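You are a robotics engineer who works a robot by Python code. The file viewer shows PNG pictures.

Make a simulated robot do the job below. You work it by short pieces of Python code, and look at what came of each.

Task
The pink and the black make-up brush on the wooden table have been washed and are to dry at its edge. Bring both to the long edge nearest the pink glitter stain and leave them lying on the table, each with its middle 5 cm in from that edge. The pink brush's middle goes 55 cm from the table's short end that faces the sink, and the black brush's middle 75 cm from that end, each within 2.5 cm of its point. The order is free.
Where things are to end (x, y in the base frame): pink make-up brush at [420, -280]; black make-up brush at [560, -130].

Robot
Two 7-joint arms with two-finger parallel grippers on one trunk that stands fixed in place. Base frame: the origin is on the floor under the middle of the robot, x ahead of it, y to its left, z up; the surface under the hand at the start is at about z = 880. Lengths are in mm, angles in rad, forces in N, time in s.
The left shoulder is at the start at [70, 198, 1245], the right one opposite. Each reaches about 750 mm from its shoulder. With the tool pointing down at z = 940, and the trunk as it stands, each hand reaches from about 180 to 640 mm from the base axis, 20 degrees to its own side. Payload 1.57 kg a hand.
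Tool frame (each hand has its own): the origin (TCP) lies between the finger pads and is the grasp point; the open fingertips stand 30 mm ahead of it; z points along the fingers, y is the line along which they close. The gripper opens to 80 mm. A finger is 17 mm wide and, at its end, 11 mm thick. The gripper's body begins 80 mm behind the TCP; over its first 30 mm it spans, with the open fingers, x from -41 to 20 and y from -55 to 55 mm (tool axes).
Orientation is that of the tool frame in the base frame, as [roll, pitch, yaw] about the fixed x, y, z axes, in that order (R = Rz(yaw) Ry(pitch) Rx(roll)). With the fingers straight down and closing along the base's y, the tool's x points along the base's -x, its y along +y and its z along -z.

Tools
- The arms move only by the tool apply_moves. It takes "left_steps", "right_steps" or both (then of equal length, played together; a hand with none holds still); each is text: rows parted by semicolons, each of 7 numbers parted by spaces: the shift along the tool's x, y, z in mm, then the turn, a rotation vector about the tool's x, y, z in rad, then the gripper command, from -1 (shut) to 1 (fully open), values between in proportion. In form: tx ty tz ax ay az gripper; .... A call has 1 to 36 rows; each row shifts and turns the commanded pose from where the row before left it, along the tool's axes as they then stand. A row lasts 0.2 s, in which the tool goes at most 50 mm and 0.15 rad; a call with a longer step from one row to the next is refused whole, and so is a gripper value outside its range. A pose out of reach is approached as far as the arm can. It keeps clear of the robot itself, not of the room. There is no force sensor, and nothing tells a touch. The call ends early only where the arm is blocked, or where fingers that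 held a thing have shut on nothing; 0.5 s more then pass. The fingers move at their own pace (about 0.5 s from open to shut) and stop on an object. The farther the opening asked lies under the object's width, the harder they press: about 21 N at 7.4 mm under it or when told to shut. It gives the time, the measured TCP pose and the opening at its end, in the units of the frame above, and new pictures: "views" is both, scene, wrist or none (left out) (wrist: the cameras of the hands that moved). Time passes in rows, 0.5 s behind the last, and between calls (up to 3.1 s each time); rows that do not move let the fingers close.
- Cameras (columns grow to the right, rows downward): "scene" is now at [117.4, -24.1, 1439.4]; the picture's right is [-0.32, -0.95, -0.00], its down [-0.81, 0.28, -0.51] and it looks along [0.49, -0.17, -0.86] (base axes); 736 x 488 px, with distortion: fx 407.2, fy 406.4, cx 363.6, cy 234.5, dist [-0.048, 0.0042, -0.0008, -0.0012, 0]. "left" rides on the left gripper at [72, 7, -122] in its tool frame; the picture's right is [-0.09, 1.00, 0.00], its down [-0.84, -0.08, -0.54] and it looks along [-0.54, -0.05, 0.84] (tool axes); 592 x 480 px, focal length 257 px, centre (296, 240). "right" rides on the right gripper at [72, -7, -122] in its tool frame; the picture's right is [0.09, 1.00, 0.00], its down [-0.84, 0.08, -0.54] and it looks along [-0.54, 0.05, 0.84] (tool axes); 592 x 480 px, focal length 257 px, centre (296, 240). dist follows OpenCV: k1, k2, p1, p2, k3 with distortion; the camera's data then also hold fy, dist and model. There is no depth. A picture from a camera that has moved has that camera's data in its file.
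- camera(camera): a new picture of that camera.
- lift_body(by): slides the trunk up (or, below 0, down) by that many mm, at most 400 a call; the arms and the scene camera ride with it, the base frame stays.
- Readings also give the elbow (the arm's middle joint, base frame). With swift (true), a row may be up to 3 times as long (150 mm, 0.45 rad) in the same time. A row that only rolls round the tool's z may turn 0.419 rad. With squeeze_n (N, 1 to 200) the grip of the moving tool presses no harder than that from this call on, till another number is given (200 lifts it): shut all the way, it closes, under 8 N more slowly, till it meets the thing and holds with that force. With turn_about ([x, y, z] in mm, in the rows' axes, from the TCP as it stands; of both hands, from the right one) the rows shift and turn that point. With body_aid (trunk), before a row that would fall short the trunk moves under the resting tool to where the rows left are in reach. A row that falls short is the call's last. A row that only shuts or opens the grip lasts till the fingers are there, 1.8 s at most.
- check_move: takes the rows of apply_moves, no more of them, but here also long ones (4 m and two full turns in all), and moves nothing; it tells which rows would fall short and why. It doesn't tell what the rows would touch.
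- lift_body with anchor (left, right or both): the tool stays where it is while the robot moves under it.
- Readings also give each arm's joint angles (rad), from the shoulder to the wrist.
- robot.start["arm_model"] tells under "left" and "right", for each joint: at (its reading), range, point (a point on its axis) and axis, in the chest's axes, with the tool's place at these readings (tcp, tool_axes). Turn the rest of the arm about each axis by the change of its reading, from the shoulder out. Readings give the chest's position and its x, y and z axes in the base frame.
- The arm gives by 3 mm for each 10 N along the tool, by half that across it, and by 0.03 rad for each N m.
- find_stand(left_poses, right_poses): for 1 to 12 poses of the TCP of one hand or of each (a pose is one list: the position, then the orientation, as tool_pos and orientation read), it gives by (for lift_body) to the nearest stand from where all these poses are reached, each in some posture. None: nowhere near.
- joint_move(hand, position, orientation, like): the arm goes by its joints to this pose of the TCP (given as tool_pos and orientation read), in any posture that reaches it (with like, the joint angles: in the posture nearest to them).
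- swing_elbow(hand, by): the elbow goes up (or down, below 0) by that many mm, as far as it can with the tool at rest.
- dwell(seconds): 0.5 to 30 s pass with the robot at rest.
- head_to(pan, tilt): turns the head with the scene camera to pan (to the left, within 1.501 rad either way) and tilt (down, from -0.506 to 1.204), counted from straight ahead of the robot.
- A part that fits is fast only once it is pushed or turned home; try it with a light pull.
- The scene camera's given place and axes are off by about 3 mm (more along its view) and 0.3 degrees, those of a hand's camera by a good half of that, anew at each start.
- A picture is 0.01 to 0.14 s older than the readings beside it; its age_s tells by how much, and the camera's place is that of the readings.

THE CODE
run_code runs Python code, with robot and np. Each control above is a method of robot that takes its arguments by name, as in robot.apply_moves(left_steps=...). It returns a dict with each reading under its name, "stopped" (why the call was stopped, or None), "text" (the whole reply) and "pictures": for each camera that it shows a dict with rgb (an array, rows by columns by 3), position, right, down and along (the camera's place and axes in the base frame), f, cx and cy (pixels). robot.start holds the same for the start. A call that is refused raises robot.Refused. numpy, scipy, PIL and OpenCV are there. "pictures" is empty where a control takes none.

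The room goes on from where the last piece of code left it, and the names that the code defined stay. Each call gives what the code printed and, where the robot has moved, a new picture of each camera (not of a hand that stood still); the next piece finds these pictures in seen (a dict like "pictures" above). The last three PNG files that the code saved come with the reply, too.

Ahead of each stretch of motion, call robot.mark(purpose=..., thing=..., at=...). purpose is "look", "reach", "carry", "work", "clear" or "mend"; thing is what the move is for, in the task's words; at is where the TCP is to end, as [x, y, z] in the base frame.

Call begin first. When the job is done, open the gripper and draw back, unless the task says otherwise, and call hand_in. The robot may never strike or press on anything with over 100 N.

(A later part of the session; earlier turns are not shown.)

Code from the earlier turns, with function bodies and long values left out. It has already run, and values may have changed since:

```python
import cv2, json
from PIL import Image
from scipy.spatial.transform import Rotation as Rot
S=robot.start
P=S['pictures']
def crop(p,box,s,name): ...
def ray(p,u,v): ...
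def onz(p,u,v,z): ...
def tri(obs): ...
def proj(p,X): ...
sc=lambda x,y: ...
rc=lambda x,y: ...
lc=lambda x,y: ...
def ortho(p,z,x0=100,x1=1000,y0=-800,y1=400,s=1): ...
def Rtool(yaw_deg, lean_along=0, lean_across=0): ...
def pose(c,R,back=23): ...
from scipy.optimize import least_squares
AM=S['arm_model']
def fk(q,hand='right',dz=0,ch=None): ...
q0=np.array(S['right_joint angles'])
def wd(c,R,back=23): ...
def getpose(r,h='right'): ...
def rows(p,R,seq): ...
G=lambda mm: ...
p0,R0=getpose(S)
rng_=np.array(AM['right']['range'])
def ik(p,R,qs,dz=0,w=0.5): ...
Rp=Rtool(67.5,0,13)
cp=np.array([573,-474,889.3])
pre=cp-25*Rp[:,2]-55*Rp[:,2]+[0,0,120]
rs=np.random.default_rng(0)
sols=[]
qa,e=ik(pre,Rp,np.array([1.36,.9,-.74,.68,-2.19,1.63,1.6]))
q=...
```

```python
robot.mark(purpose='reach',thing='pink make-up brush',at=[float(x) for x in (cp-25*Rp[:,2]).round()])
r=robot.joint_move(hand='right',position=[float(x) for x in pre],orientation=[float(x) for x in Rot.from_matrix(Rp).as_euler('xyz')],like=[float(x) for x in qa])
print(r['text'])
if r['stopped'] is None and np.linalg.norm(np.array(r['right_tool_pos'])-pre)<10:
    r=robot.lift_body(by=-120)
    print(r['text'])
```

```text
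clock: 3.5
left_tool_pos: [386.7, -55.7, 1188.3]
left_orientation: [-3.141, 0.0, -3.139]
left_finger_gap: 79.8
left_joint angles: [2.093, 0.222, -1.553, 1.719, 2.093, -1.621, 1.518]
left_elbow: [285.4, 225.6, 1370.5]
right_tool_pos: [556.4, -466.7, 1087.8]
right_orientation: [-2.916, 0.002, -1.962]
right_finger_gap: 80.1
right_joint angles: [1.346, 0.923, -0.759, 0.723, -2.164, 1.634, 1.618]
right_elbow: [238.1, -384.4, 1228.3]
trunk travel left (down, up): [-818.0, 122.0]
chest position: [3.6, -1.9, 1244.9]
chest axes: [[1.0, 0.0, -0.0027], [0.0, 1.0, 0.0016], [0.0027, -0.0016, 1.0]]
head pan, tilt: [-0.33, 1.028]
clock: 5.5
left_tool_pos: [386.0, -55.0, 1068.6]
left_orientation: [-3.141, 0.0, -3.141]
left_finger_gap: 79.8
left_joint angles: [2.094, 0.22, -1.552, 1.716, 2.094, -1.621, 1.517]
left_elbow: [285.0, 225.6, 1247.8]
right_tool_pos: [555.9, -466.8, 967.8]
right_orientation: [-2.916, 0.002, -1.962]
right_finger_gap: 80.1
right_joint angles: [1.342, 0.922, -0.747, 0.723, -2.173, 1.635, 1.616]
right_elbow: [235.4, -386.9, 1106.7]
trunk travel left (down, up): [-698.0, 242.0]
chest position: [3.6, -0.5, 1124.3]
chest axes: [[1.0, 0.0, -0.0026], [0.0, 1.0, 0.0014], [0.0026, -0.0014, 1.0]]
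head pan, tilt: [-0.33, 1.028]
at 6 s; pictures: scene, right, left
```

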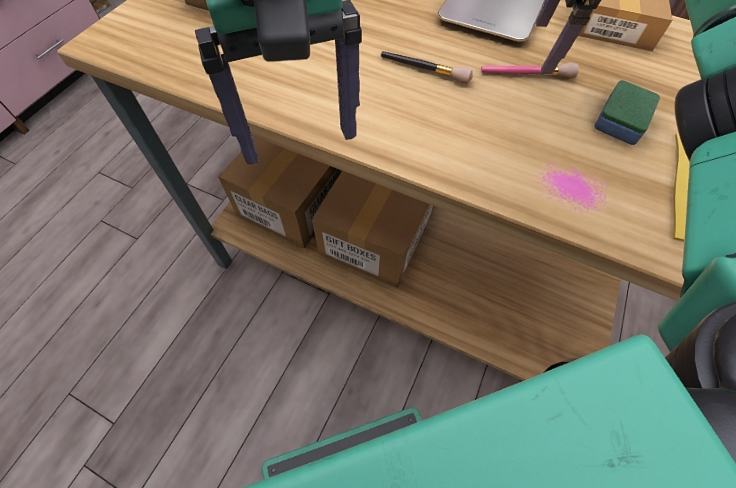

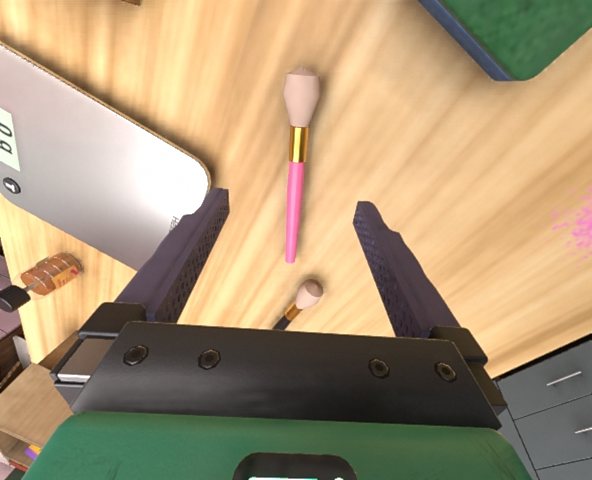

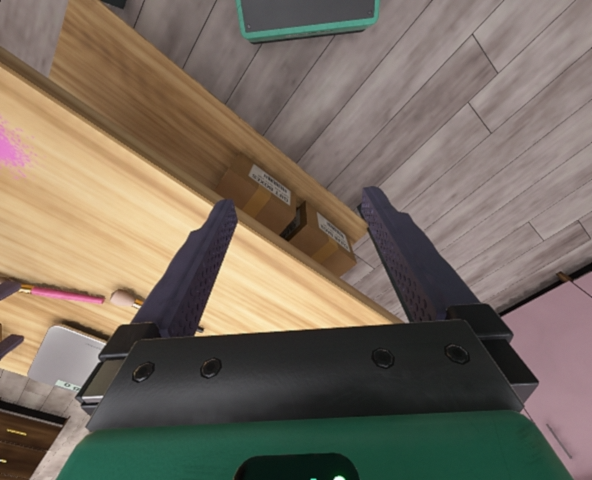

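```python
P1=dict(seen)
crop(P1['right'],(250,55,350,175),8,'a.png')
crop(P1['right'],(200,170,380,340),6,'b.png')
crop(P1['scene'],(370,30,590,110),6,'c.png')
p,R=getpose(r)
for sy in (-40,40):
    for sx in (8.5,-8.5): print(sy,sx,(proj(P1['right'],p+R@[sx,sy,30])+.5-[200,170])*6)
```

```text
-40 8.5 [209.07865531 122.6077915 ]
-40 -8.5 [215.45935122 268.39392149]
40 8.5 [966.33804647 185.35500714]
40 -8.5 [932.57353661 324.65608651]
at 6 s; pictures: a.png, b.png, c.png
```

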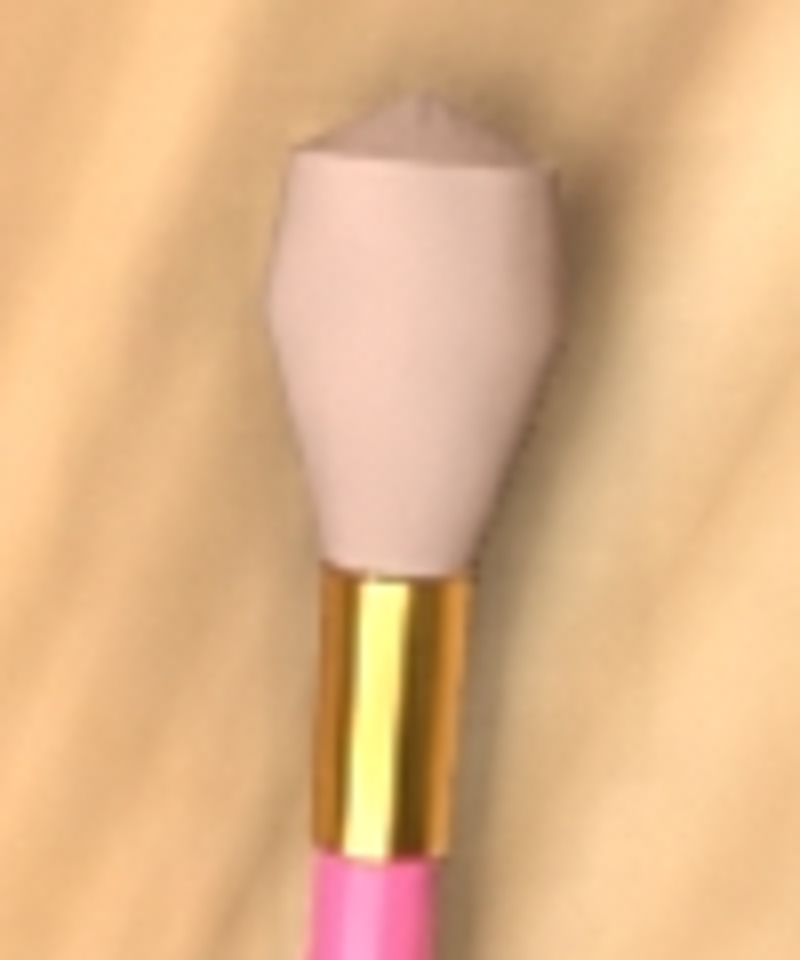

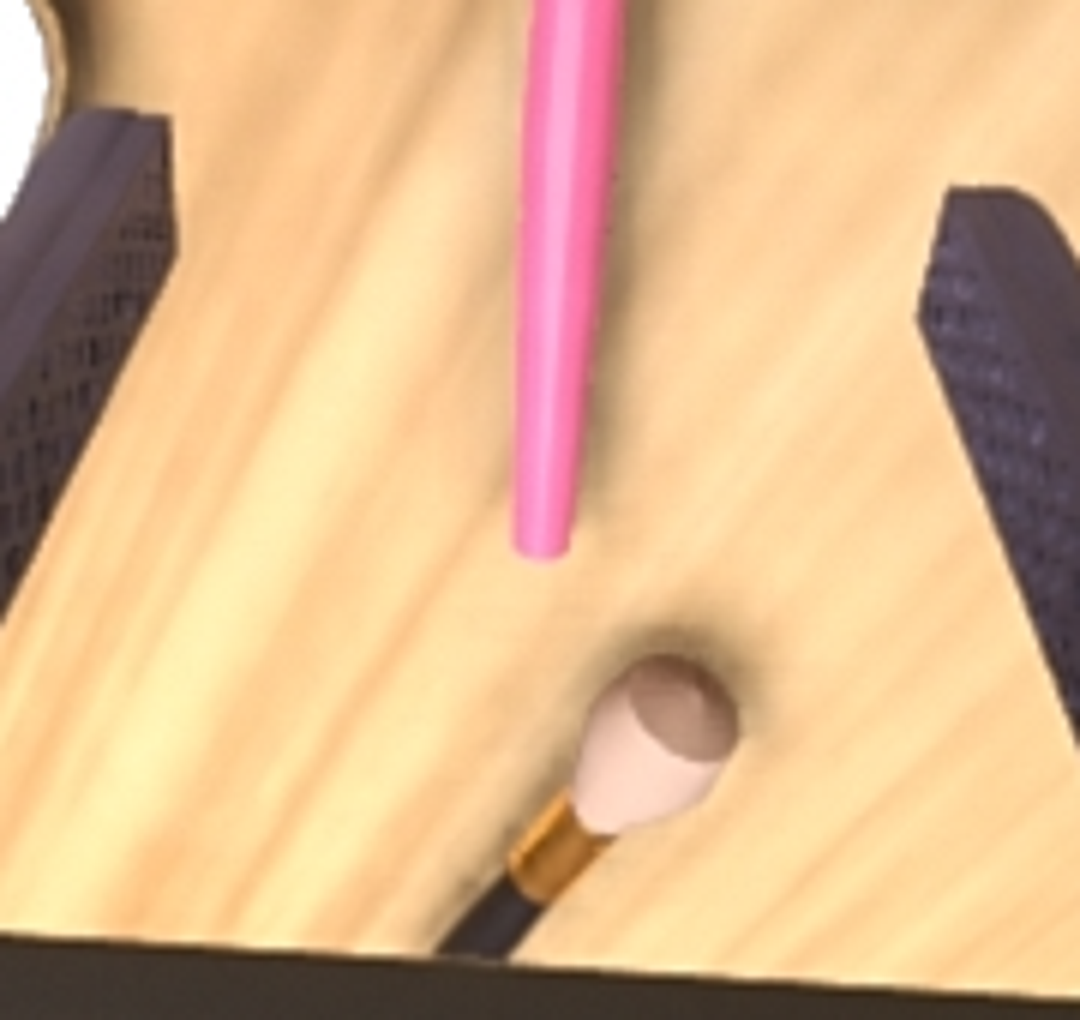

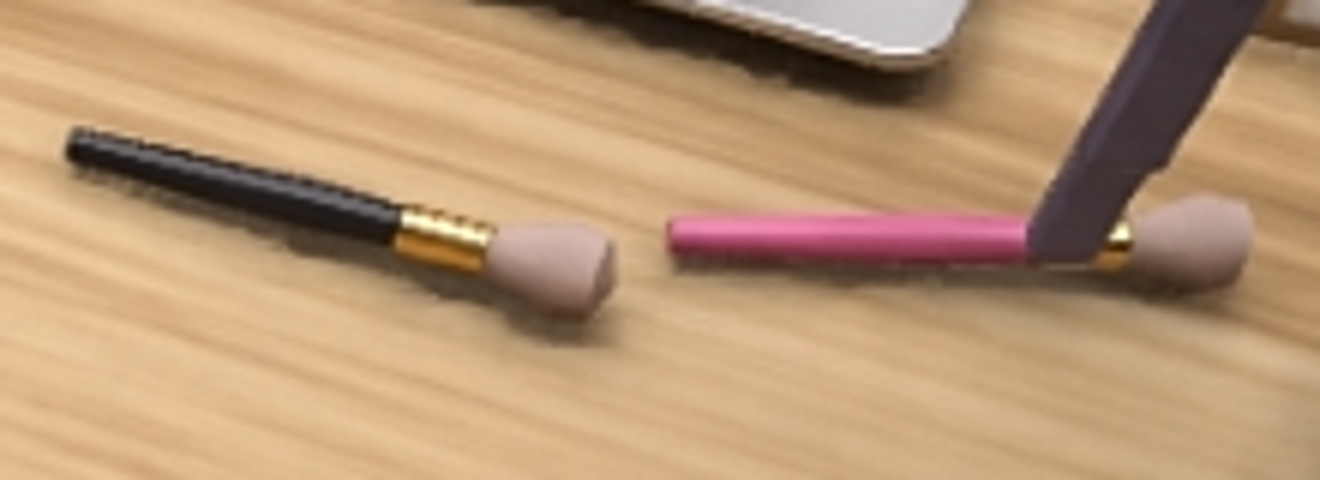

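```python
R1=r
def C(Pk,cam,x0,y0,s): return lambda x,y:(cam,Pk[cam],x0+x/s-.5,y0+y/s-.5)
s0=C(P,'scene',360,80,6);r0=C(P,'right',200,220,7);l0=C(P,'left',40,220,6)
ra=C(P1,'right',250,55,8);rb=C(P1,'right',200,170,6);s1=C(P1,'scene',370,30,6)
OB={
'b_end':[s0(118,171),r0(1037,612),l0(1075,386),s1(72,145)],
'b_fer0':[s0(405,254),r0(846,435),rb(532,877),s1(400,227)],
'b_fer1':[s0(485,277),r0(787,386),l0(750,230),rb(597,808),s1(493,251)],
'b_tip':[s0(585,302),r0(700,304),rb(692,698),s1(614,276)],
'p_end':[s0(641,260),r0(587,342),l0(596,224),rb(541,545),s1(672,236)],
'p_fer0':[s0(962,263),r0(225,212),l0(266,164),ra(379,850)],
'p_fer1':[s0(1044,265),r0(128,175),l0(181,146),ra(397,568),s1(1133,246)],
'p_tip':[ra(427,90)],
'stain':[('scene',P['scene'],540.1,231.5),('right',P['right'],289,117.6),('left',P['left'],64.5,120.7)],
'corner':[('scene',P['scene'],92.75,102.25),('right',P['right'],529.6,375.4)]}
def tp(rd,h,v):
    p,R=getpose(rd,h);return p+R@np.array(v,float)
KN=[(tp(R1,'right',[8.5,-40,30]),rb(169,117)),(tp(R1,'right',[-8.5,-40,30]),rb(178,257)),(tp(R1,'right',[8.5,40,30]),rb(948,186)),(tp(R1,'right',[-8.5,40,30]),rb(917,318))]
cams=['scene','right','left']
def fix(p,e):
    M=np.array([p['right'],p['down'],p['along']]).T
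    q=dict(p);q['position']=p['position']+M@e[:3];M=M@Rot.from_rotvec(e[3:]).as_matrix()
    q['right'],q['down'],q['along']=M.T;return q
def ba():
    names=[k for k in OB if len(OB[k])>1]
    x0=np.r_[np.zeros(18),np.concatenate([tri([o[1:] for o in OB[k]])[0] for k in names])]
    sig=np.r_[[2.5,2.5,4],[.004]*3,([1.7,1.7,2.3]+[.003]*3)*2]
    def f(x):
        E=dict(zip(cams,x[:18].reshape(3,6)));X=x[18:].reshape(-1,3);res=list(x[:18]/sig)
        for k,Xk in zip(names,X):
            for c,p,u,v in OB[k]: res+=list((proj(fix(p,E[c]),Xk)-[u,v])/(1.0 if k=='stain' else .5))
        for Xk,(c,p,u,v) in KN: res+=list((proj(fix(p,E[c]),Xk)-[u,v])/1.0)
        return res
    s=least_squares(f,x0,x_scale=np.r_[sig,np.ones(len(x0)-18)])
    E=dict(zip(cams,s.x[:18].reshape(3,6)));X=dict(zip(names,s.x[18:].reshape(-1,3)))
    sd=np.sqrt(np.diag(np.linalg.inv(s.jac.T@s.jac)))[18:].reshape(-1,3)
    print('rms',np.sqrt(np.mean(s.fun**2)))
    for c in E: print(c,E[c].round(4))
    for k,d in zip(names,sd): print(k,X[k].round(1),d.round(1))
    return E,X
EC,X=ba()
pr=fix(P1['right'],EC['right'])
print('tip',onz(pr,*OB['p_tip'][0][2:],X['p_fer1'][2]+2))
for nm,a,b,z in [('head',ra(266,300),ra(564,320),893),('ferrule',ra(315,700),ra(460,710),891),('handle',rb(528,50),rb(622,56),889),('end',rb(513,540),rb(571,544),885)]:
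    print(nm,np.linalg.norm(onz(pr,*a[2:],z)-onz(pr,*b[2:],z))*.974,onz(pr,*a[2:],z)/2+onz(pr,*b[2:],z)/2)
crop(P['left'],(200,170,400,260),6,'a.png')
crop(P['scene'],(540,70,660,140),9,'b.png')
```

```text
rms 0.6312309450904848
scene [ 3.6720e-01  9.2020e-01  4.4094e+00 -1.2000e-03 -1.3000e-03 -2.5000e-03]
right [ 2.7244e+00  4.1600e-01  2.5069e+00  1.3000e-03  1.5000e-03 -2.1000e-03]
left [ 0.377   0.8112  1.1268 -0.0024  0.0017  0.0022]
b_end [ 695.3 -253.   882.6] [1.8 1.  1.9]
b_fer0 [ 626.1 -322.8  888.4] [0.7 0.8 1.3]
b_fer1 [ 607.1 -341.2  890.4] [0.6 0.8 1.3]
b_tip [ 582.9 -365.9  892.6] [0.6 0.7 1.3]
p_end [ 602.1 -394.9  885.7] [0.6 0.7 1.4]
p_fer0 [ 564.7 -487.5  891.4] [0.7 0.5 1.7]
p_fer1 [ 555.5 -510.9  891.6] [0.6 0.5 1.7]
stain [ 346.7 -404.4  879.3] [1.  1.4 2.8]
corner [916.9 292.2 874.3] [4.4 3.7 3.1]
tip [ 542.94084232 -543.53485754  893.55309131]
head 24.678277795081993 [ 548.40535048 -529.41302142  893.        ]
ferrule 13.341970476652067 [ 560.177305   -499.82392982  891.        ]
handle 12.568023182014024 [ 570.70578643 -474.0073786   889.        ]
end 9.671520359058407 [ 601.90937427 -395.16312691  885.        ]
at 6 s; pictures: a.png, b.png
```

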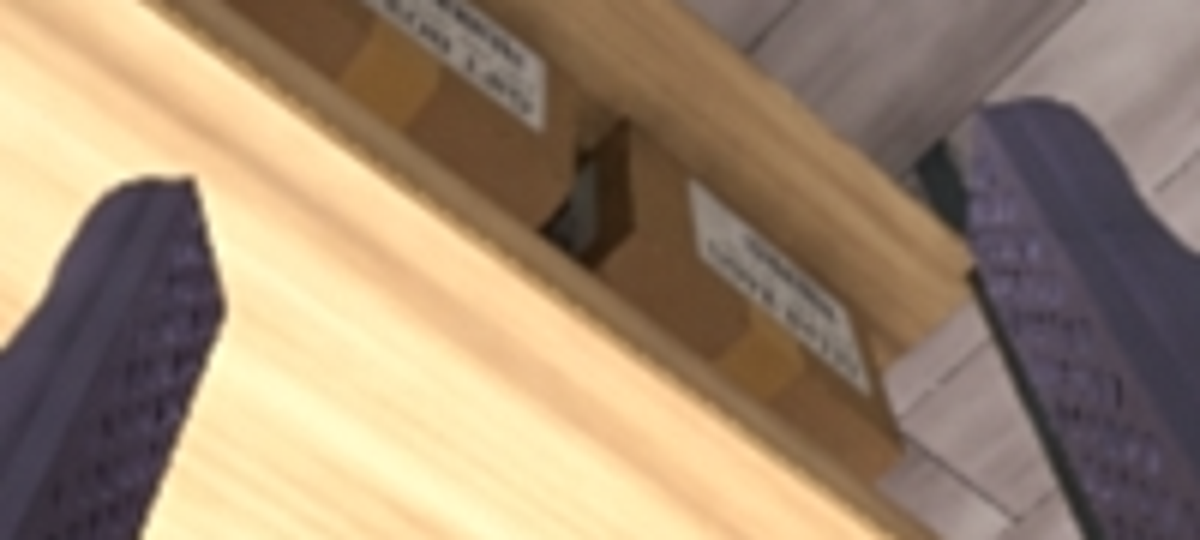

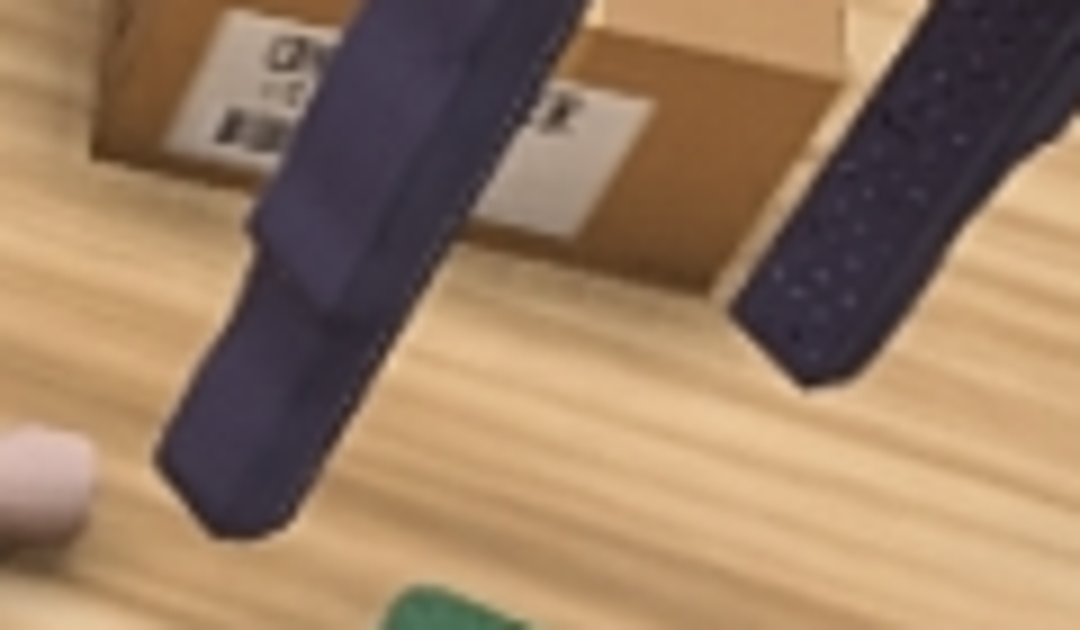

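```python
from scipy.spatial.transform import Slerp
def sl(Ra,Rb,t): return Ra@Rot.from_rotvec(t*Rot.from_matrix(Ra.T@Rb).as_rotvec()).as_matrix()
def go(seq,check=True,**kw):
    global r
    p,R=getpose(r);st=rows(p,R,seq)
    if check:
        c=robot.check_move(right_steps=st)['text']
        if 'every row' not in c: print('NOT MOVED',c);return False
    r=robot.apply_moves(right_steps=st,**kw)
    print({k:r[k] for k in ['stopped','clock','right_tool_pos','right_orientation','right_finger_gap','right_joint angles','right_elbow','chest position']})
    p,R=getpose(r);print('err',(p-seq[-1][0]).round(1),Rot.from_matrix(R@seq[-1][1].T).as_rotvec().round(3))
    return r['stopped'] is None
cp=np.array([572.3,-469.7,889.3]);Rp=Rtool(68.3,0,11.5);gp=cp-25*Rp[:,2]
p,R=getpose(r)
seq=[(p+(gp-p)*t,sl(R,Rp,min(1,t*1.3)),G(g)) for t,g in [(.12,50),(.34,27),(.58,27),(.78,27),(.92,27),(1,27)]]
robot.mark(purpose='reach',thing='pink make-up brush',at=[float(x) for x in gp.round()])
go(seq)
```

```text
{'stopped': None, 'clock': 7.3, 'right_tool_pos': [566.2, -467.4, 914.5], 'right_orientation': [-2.94, 0.0, -1.954], 'right_finger_gap': 26.6, 'right_joint angles': [1.3, 0.838, -0.757, 0.557, -2.185, 1.513, 1.552], 'right_elbow': [249.6, -372.1, 1095.4], 'chest position': [3.1, -0.5, 1124.4]}
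err [-1.5  0.5  0.7] [-0.    -0.001 -0.004]
at 7 s; pictures: scene, right
```

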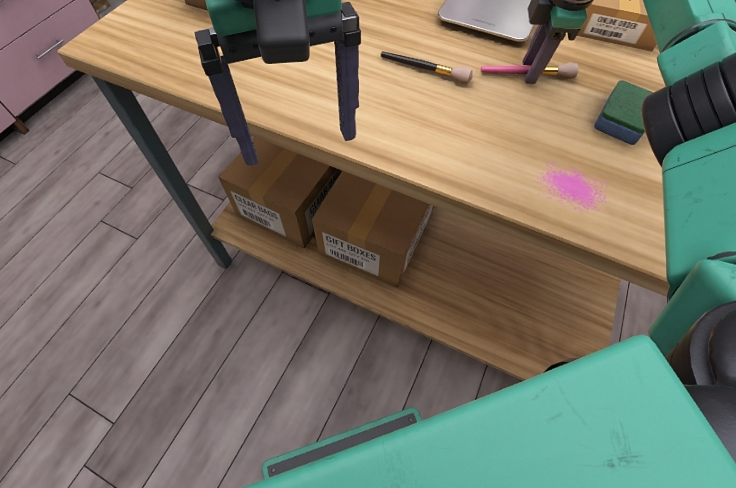

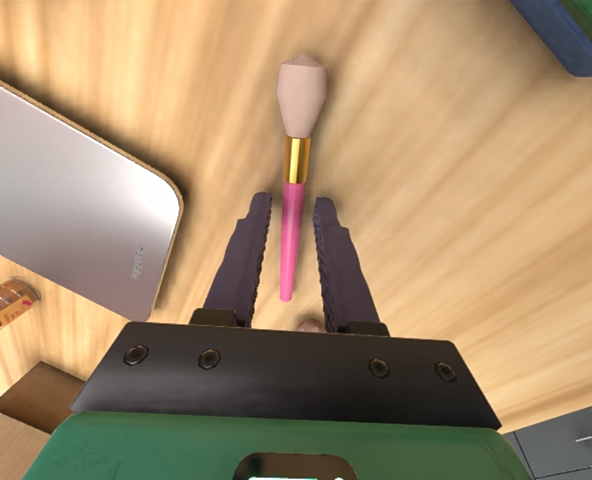

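```python
P2=dict(seen);R2=r
crop(P2['right'],(250,40,350,240),6,'a.png')
crop(P2['right'],(240,180,350,320),7,'b.png')
crop(P2['scene'],(470,40,590,100),10,'c.png')
```

```text
at 7 s; pictures: a.png, b.png, c.png
```

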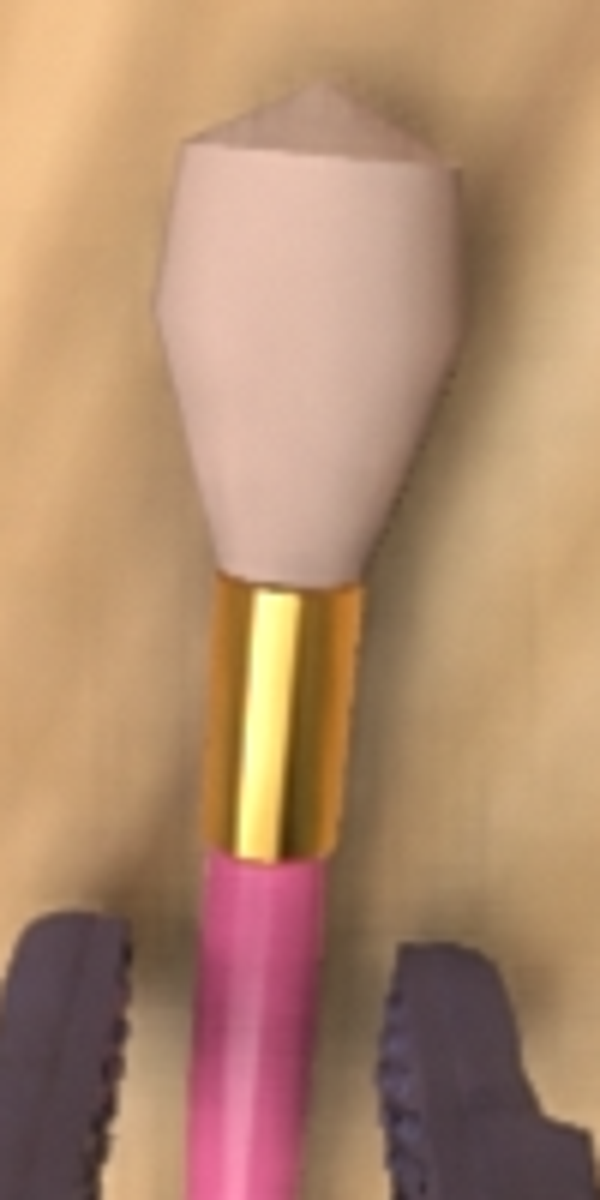

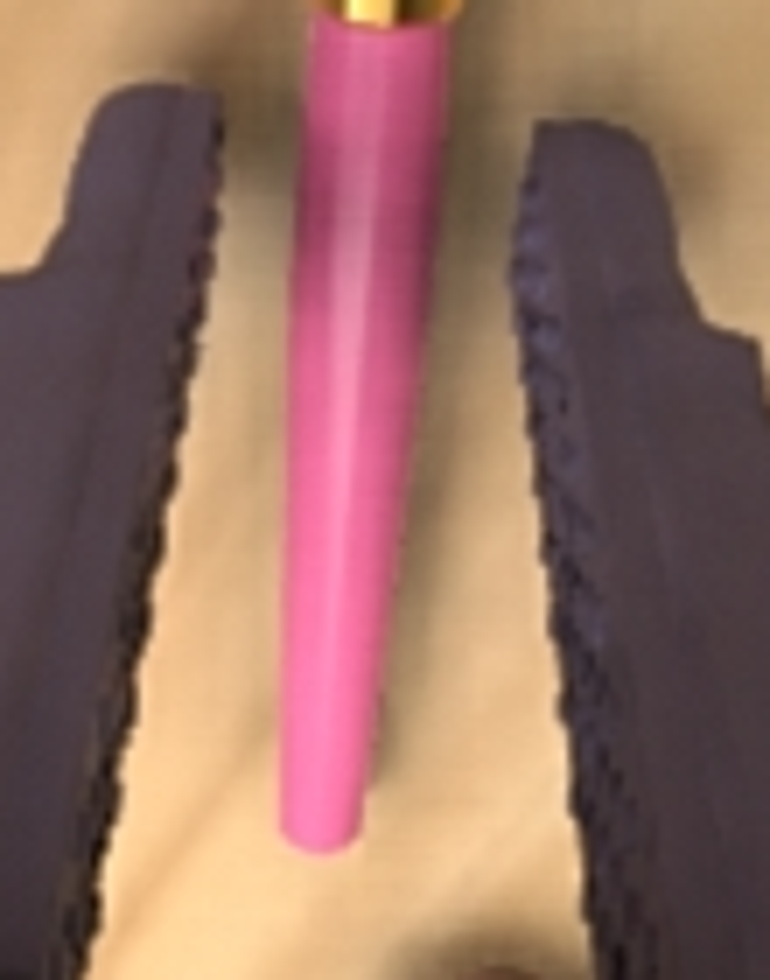

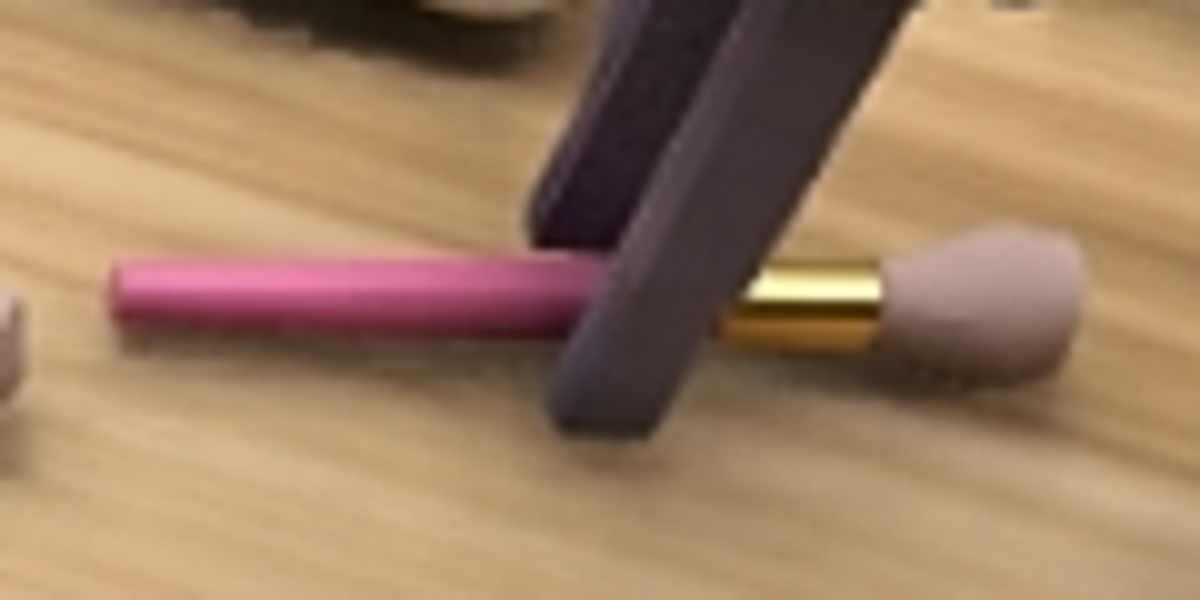

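```python
a2=C(P2,'right',250,40,6);b2=C(P2,'right',240,180,7);s2=C(P2,'scene',470,40,10);s0f=C(P,'scene',540,70,9);l0f=C(P,'left',200,170,6)
OB['p_tip'].append(a2(324,78));OB['p_fer1'].append(a2(291,580));OB['p_fer0'].append(a2(269,848));OB['p_end'].append(b2(320,828))
KN+=[(tp(S,'right',[8.5,-40,30]),s0f(806,391)),(tp(S,'right',[-8.5,-40,30]),s0f(728,314)),
(tp(S,'left',[8.5,-40,30]),l0f(192,177)),(tp(S,'left',[-8.5,-40,30]),l0f(229,310)),(tp(S,'left',[8.5,40,30]),l0f(972,105))]
EC,X=ba()
p,R=getpose(r)
for k in ['p_end','p_fer0','p_fer1','p_tip']: print(k,(R.T@(X[k]-p)).round(1))
ps=fix(P2['scene'],EC['scene'])
for v in [[-8.5,-13.3,30],[8.5,-13.3,30],[-8.5,22,29],[8.5,22,29]]: print(v,tp(r,'right',v).round(1),(proj(ps,tp(r,'right',v))+.5-[470,40])*10)
```

```text
rms 0.7127181625544304
scene [ 8.4370e-01  1.0316e+00  4.2661e+00 -1.6000e-03 -1.6000e-03 -2.3000e-03]
right [ 2.6906e+00  8.3700e-01  2.0588e+00  3.3000e-03  1.8000e-03 -1.6000e-03]
left [-2.5021e+00 -3.7810e-01  3.0608e+00 -3.0000e-03  3.3000e-03  1.1000e-03]
b_end [ 694.  -253.1  883.1] [1.7 0.9 1.7]
b_fer0 [ 625.9 -322.9  888.3] [0.7 0.7 1. ]
b_fer1 [ 606.7 -341.4  890.4] [0.6 0.6 0.9]
b_tip [ 582.7 -365.9  892.5] [0.6 0.6 0.9]
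p_end [ 601.5 -395.1  885.5] [0.5 0.5 0.9]
p_fer0 [ 564.4 -487.9  890.6] [0.5 0.4 1.1]
p_fer1 [ 555.2 -511.1  891.1] [0.5 0.4 1.1]
p_tip [ 538.6 -541.5  917.4] [1.2 1.  7.4]
stain [ 346.5 -404.5  879.2] [0.9 1.4 2.5]
corner [916.7 292.2 873.9] [4.  3.3 2.9]
p_end [-80.3   0.2  29.6]
p_fer0 [19.7 -1.1 24.6]
p_fer1 [44.7 -1.4 24.1]
p_tip [79.  -2.6 -2.4]
[-8.5, -13.3, 30] [ 587.  -466.6  887.8] [543.09519744 255.19518741]
[8.5, -13.3, 30] [ 580.7 -482.4  887.8] [644.31056838 260.38629035]
[-8.5, 22, 29] [ 554.8 -453.6  881.7] [564.39461198 421.55372054]
[8.5, 22, 29] [ 548.4 -469.4  881.7] [667.65166343 426.83443272]
at 7 s; pictures: none, as the robot has not moved
```

```python
def carry(c0,Ra,c1,Rb,off,h,n,g,gs=None):
    # smooth arc of the point c (tool offset off) from c0 to c1
    seq=[];c0=np.array(c0,float);c1=np.array(c1,float)
    k0=c0+.08*(c1-c0);k1=c1-.05*(c1-c0);k0[2]=k1[2]=h
    for i in range(1,n+1):
        s=i/n;t=.35*s+.65*(3*s*s-2*s**3)
        c=(1-t)**3*c0+3*(1-t)**2*t*k0+3*(1-t)*t*t*k1+t**3*c1
        Rr=sl(Ra,Rb,3*t*t-2*t**3)
        seq.append((c-Rr@off,Rr,g if gs is None else gs(s)))
    return seq
p,R=getpose(r);off=np.array([0,0,25.])
tpk=np.array([420,-277.,889.3]);Rpp=Rtool(45.5,0,0)
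sq=carry(p+R@off,R,tpk+[0,0,8],Rpp,off,960,12,-1)
ck=robot.check_move(right_steps=rows(p,R,sq))['text'];print(ck)
if 'every row' in ck:
    go([(p+[0,0,-.7],R,G(20)),(p+[0,0,-.7],R,-1)],squeeze_n=12)
    RG=r
    if 8<r['right_finger_gap']<15:
        p,R=getpose(r);sq=carry(p+R@off,R,tpk+[0,0,8],Rpp,off,960,12,-1)
        robot.mark(purpose='carry',thing='pink make-up brush',at=[420,-277,914])
        go(sq)
```

```text
every row is in reach
{'stopped': None, 'clock': 8.6, 'right_tool_pos': [567.1, -467.2, 913.8], 'right_orientation': [-2.943, 0.0, -1.953], 'right_finger_gap': 14.3, 'right_joint angles': [1.304, 0.831, -0.757, 0.545, -2.187, 1.51, 1.546], 'right_elbow': [249.3, -369.7, 1097.0], 'chest position': [3.8, -0.5, 1124.3]}
err [0.9 0.2 0. ] [0.001 0.003 0.001]
{'stopped': 'stopped in row 12 (right hand): the held thing left the tool; the commanded pose is now the measured one', 'clock': 11.5, 'right_tool_pos': [420.9, -278.9, 928.2], 'right_orientation': [-3.14, -0.002, -2.346], 'right_finger_gap': 0.0, 'right_joint angles': [0.916, 1.136, -0.709, 1.703, -1.808, 1.848, 2.761], 'right_elbow': [180.5, -416.4, 1068.3], 'chest position': [3.6, -0.3, 1124.3]}
err [ 0.9 -1.9  5.9] [-0.003  0.     0.001]
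at 12 s; pictures: scene, right
```

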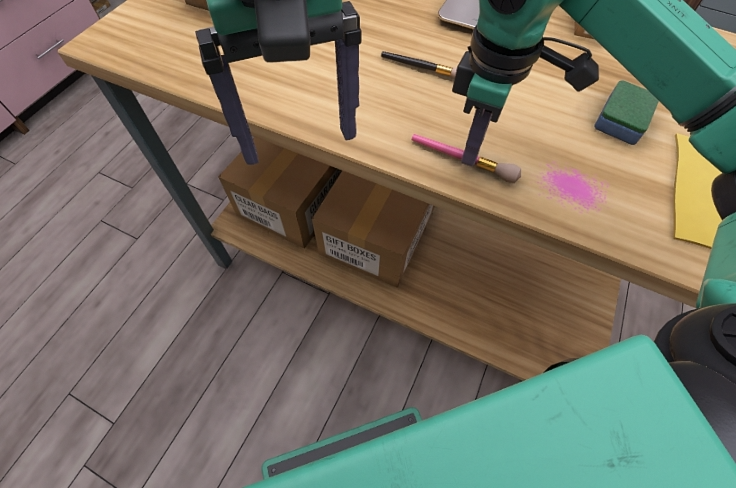

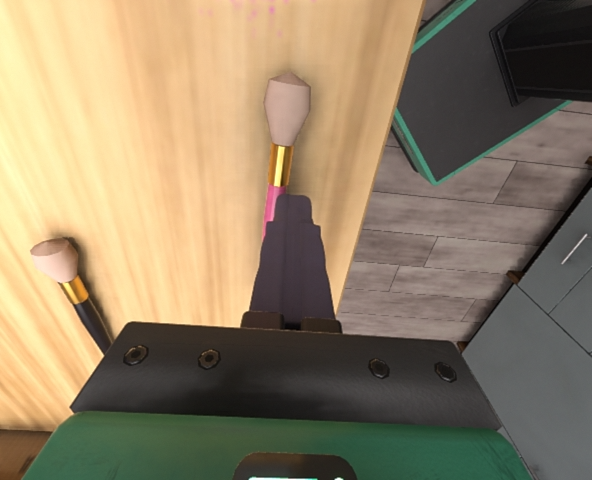

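```python
P3=dict(seen)
c1=robot.camera(camera='right');c2=robot.camera(camera='scene');print(c1['text'])
P4={'right':c1['pictures']['right'],'scene':c2['pictures']['scene']}
a=np.hstack([P3['right']['rgb'][55:255,240:340],P4['right']['rgb'][55:255,240:340]])
Image.fromarray(a).resize((1000,1000),Image.BICUBIC).save('a.png')
crop(P4['scene'],(400,110,540,200),8,'b.png')
o=ortho(fix(P4['scene'],EC['scene']),889,250,750,-500,0,2)
for x,y in [(420,-280),(560,-130)]: cv2.circle(o,(2*(0-y),2*(750-x)),50,(255,0,0),1)
Image.fromarray(o).save('c.png')
```

```text
taken
at 12 s; pictures: a.png, b.png, c.png
```

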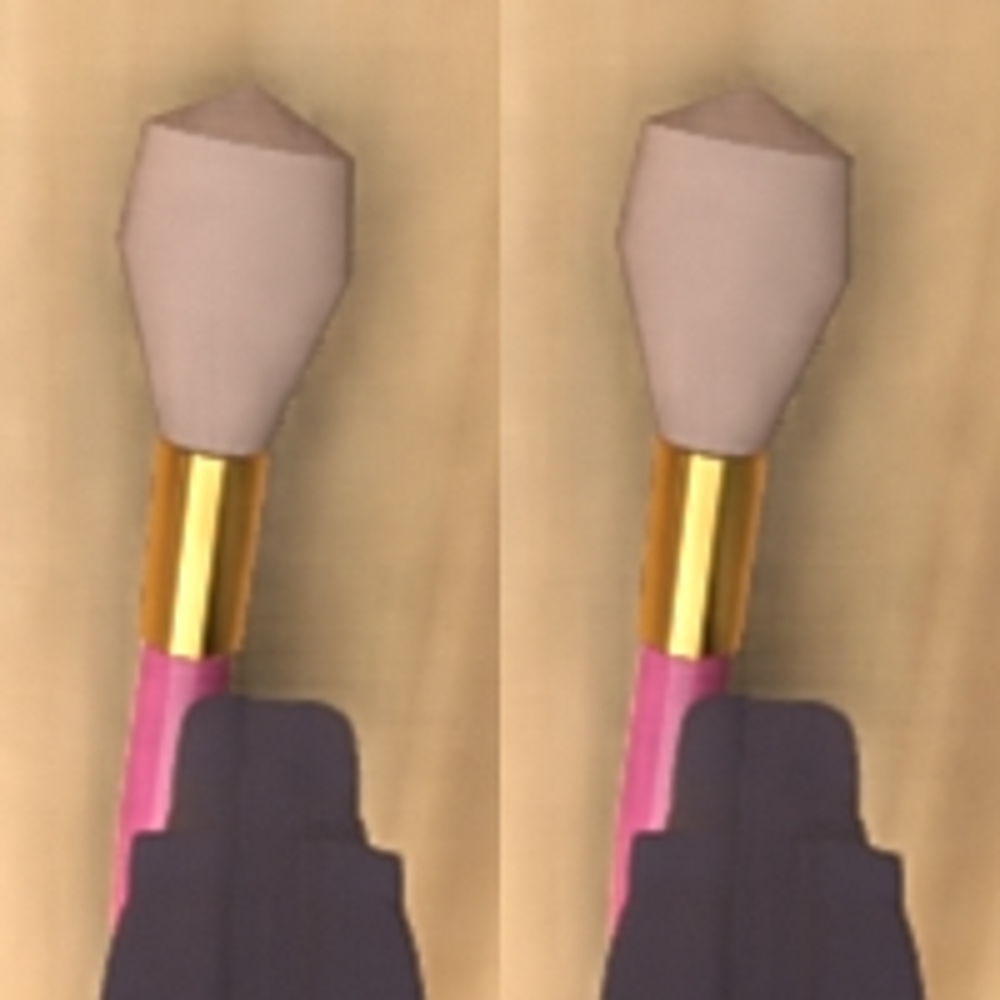

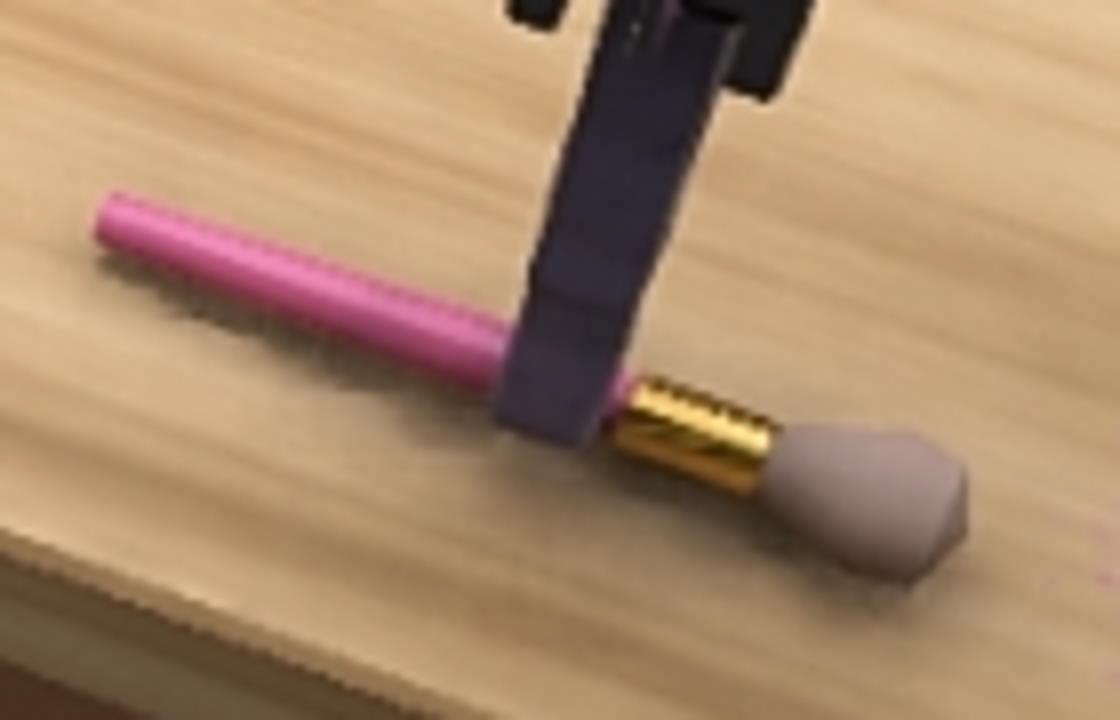

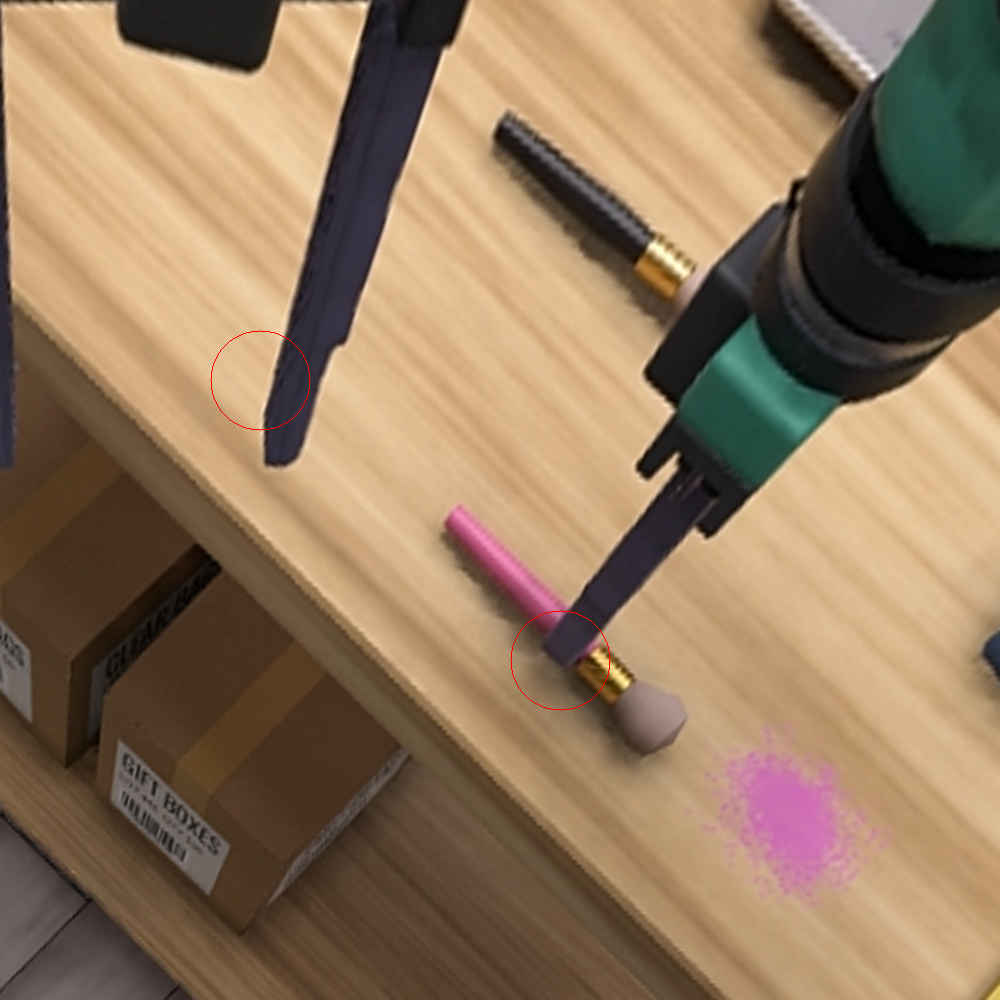

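```python
a4=C(P3,'right',240,55,5);s4=C(P4,'scene',400,110,8)
OB['q_tip']=[a4(252,82),s4(966,527)];OB['q_fer1']=[a4(213,447),s4(769,462)];OB['q_fer0']=[a4(192,646),s4(630,408)]
OB['p_tip']=OB['p_tip'][:1]
EC,X=ba()
ps=fix(P4['scene'],EC['scene']);pr=fix(P4['right'],EC['right'])
e=onz(ps,*s4(105,215)[2:],885.3);print('end',e,'len',np.linalg.norm(e-X['q_tip']),'mid',(e+X['q_tip'])/2)
im=P4['right']['rgb'].astype(float);ed=[]
for v in range(10,310,25):
    row=im[v,:,0]-im[v,:,2];u=max(u for u in range(325,440) if row[u]>45)+.5
    w=onz(pr,u,v,879);ed.append(w);print(v,u,w.round(1),round(w[0]-w[1],1))
crop(P4['right'],(20,220,140,370),6,'a.png')
```

```text
rms 0.7200242447716211
scene [ 1.2559e+00  7.5800e-01  4.0353e+00 -1.9000e-03 -2.1000e-03 -2.3000e-03]
right [ 2.6793e+00  6.9830e-01  2.5949e+00  2.8000e-03  1.8000e-03 -1.1000e-03]
left [-2.4983e+00 -3.9310e-01  3.0682e+00 -3.1000e-03  3.3000e-03  1.1000e-03]
b_end [ 694.2 -253.3  883. ] [1.7 0.9 1.7]
b_fer0 [ 625.9 -323.1  888.2] [0.7 0.7 1. ]
b_fer1 [ 606.7 -341.5  890.4] [0.6 0.6 0.9]
b_tip [ 582.7 -366.1  892.5] [0.6 0.6 0.9]
p_end [ 601.5 -395.2  885.5] [0.5 0.5 0.8]
p_fer0 [ 564.4 -487.8  890.7] [0.5 0.4 1.1]
p_fer1 [ 555.2 -511.   891.3] [0.5 0.4 1.1]
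stain [ 346.6 -404.4  879.4] [0.9 1.4 2.5]
corner [917.9 292.8 873.4] [3.9 3.1 2.7]
q_tip [ 377.3 -335.4  892.4] [0.4 0.5 1.4]
q_fer1 [ 403.6 -310.8  890.5] [0.5 0.4 1.4]
q_fer0 [ 421.6 -293.9  890.5] [0.6 0.4 1.3]
end [ 496.49547451 -227.73040141  885.3       ] len 160.7480285245272 mid [ 436.92134408 -281.56614787  888.85211984]
10 422.5 [ 309.6 -313.8  879. ] 623.4
35 415.5 [ 316.6 -306.8  879. ] 623.4
60 408.5 [ 324.1 -299.3  879. ] 623.4
85 401.5 [ 332.3 -291.   879. ] 623.4
110 393.5 [ 341.8 -282.4  879. ] 624.2
135 387.5 [ 351.2 -272.1  879. ] 623.3
160 380.5 [ 362.1 -261.2  879. ] 623.3
185 373.5 [ 374.2 -249.1  879. ] 623.3
210 366.5 [ 387.6 -235.6  879. ] 623.2
235 359.5 [ 402.8 -220.4  879. ] 623.2
260 352.5 [ 419.9 -203.3  879. ] 623.1
285 344.5 [ 440.  -184.3  879. ] 624.3
at 12 s; pictures: a.png
```

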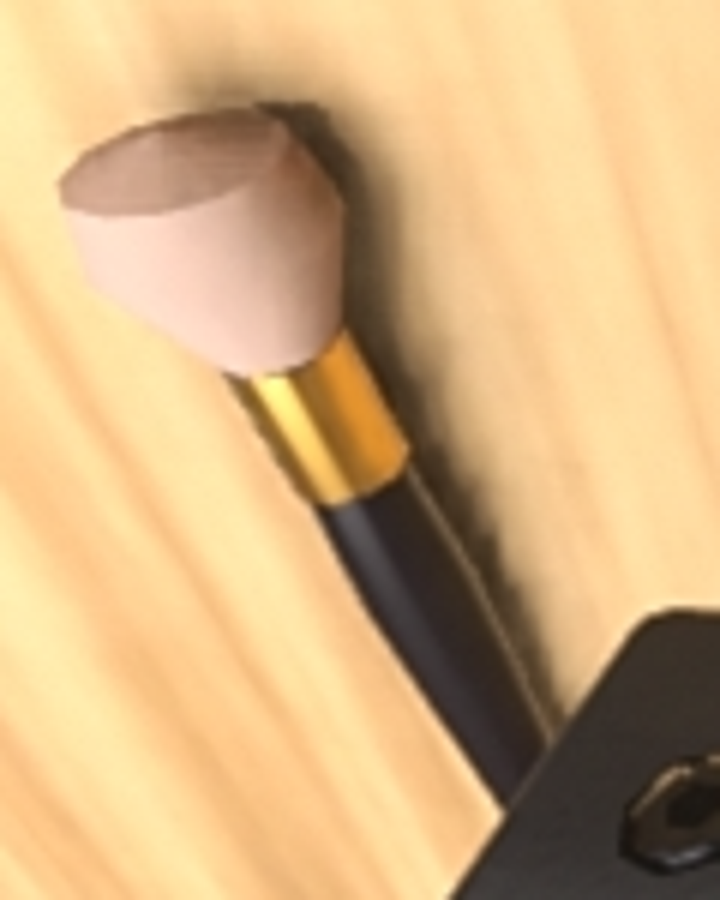

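```python
p,R=getpose(r);Rm=Rtool(42.5);gm=np.array([432.7,-283.8,910.8])
seq=[]
for t,z,g in [(.3,932.5,0),(.7,934,32),(.95,933.5,32),(1,930,32),(1,922,32),(1,914.5,32),(1,910.8,32)]:
    q=p+(gm-p)*t;q[2]=z;seq.append((q,sl(R,Rm,t),G(g)))
robot.mark(purpose='mend',thing='pink make-up brush',at=[433,-284,911])
if go(seq):
    P5=robot.camera(camera='right')['pictures']['right'];R5=r
    crop(P5,(240,40,350,320),4,'a.png')
```

```text
{'stopped': None, 'clock': 13.3, 'right_tool_pos': [434.0, -284.3, 909.6], 'right_orientation': [-3.138, -0.001, -2.395], 'right_finger_gap': 31.9, 'right_joint angles': [0.899, 1.108, -0.724, 1.642, -1.848, 1.806, 2.77], 'right_elbow': [182.9, -413.2, 1065.3], 'chest position': [3.6, -0.2, 1124.4]}
err [ 1.3 -0.5 -1.2] [-0.003 -0.002  0.005]
at 13 s; pictures: scene, right, a.png
```

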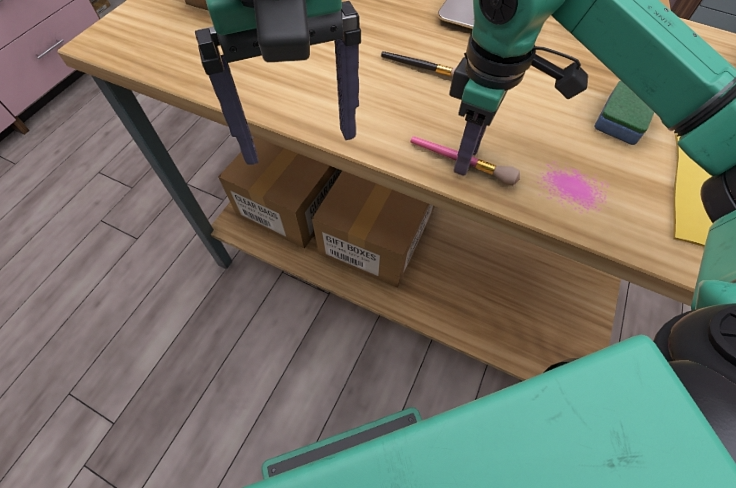

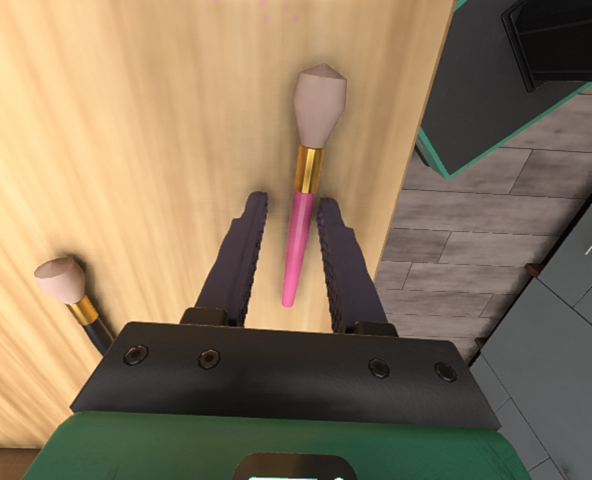

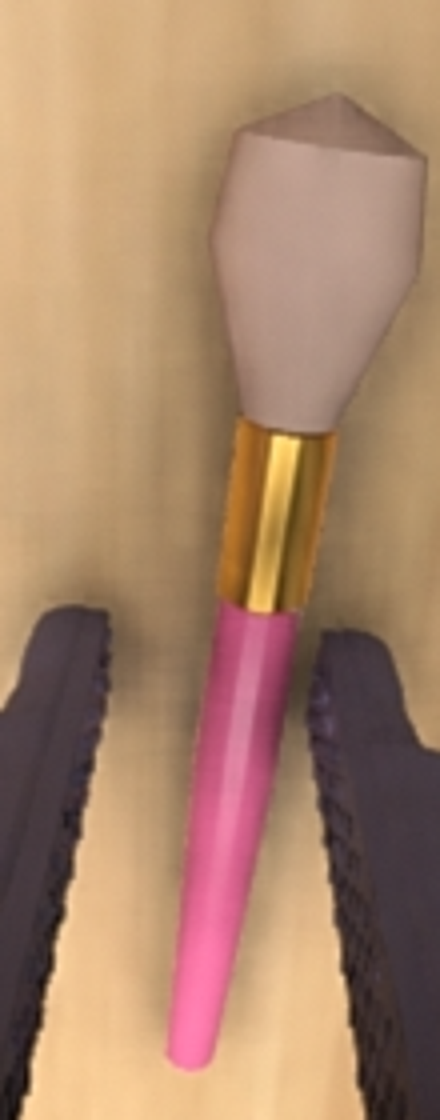

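```python
P5={'right':P5,'scene':seen['scene']}
a5=C(P5,'right',240,40,4)
pr=fix(P5['right'],EC['right']);p,R=getpose(r)
for nm,o,z in [('tip',a5(338,92),892.6),('fer1',a5(288,425),891),('fer0',a5(263,600),890),('end',a5(188,1058),885)]:
    w=onz(pr,*o[2:],z);print(nm,w.round(1),(R.T@(w-p)).round(1))
print('headw',np.linalg.norm(onz(pr,*a5(211,238)[2:],892)-onz(pr,*a5(421,268)[2:],892)))
x=robot.camera(camera='right')['pictures']['right']
a=np.hstack([q['rgb'][50:320,260:360] for q in (P5['right'],seen['right'],x)])
Image.fromarray(a).resize((1200,1080),Image.BICUBIC).save('a.png')
crop(P5['scene'],(400,110,540,200),8,'b.png')
crop(P5['right'],(20,220,140,370),6,'c.png')
```

```text
tip [ 373.7 -329.5  892.6] [74.9  7.8 17. ]
fer1 [ 400.9 -305.6  891. ] [38.7  6.9 18.6]
fer0 [ 419.4 -289.1  890. ] [14.   6.5 19.6]
end [ 495.1 -223.9  885. ] [-85.9   2.9  24.5]
headw 25.516467808252884
at 13 s; pictures: a.png, b.png, c.png
```

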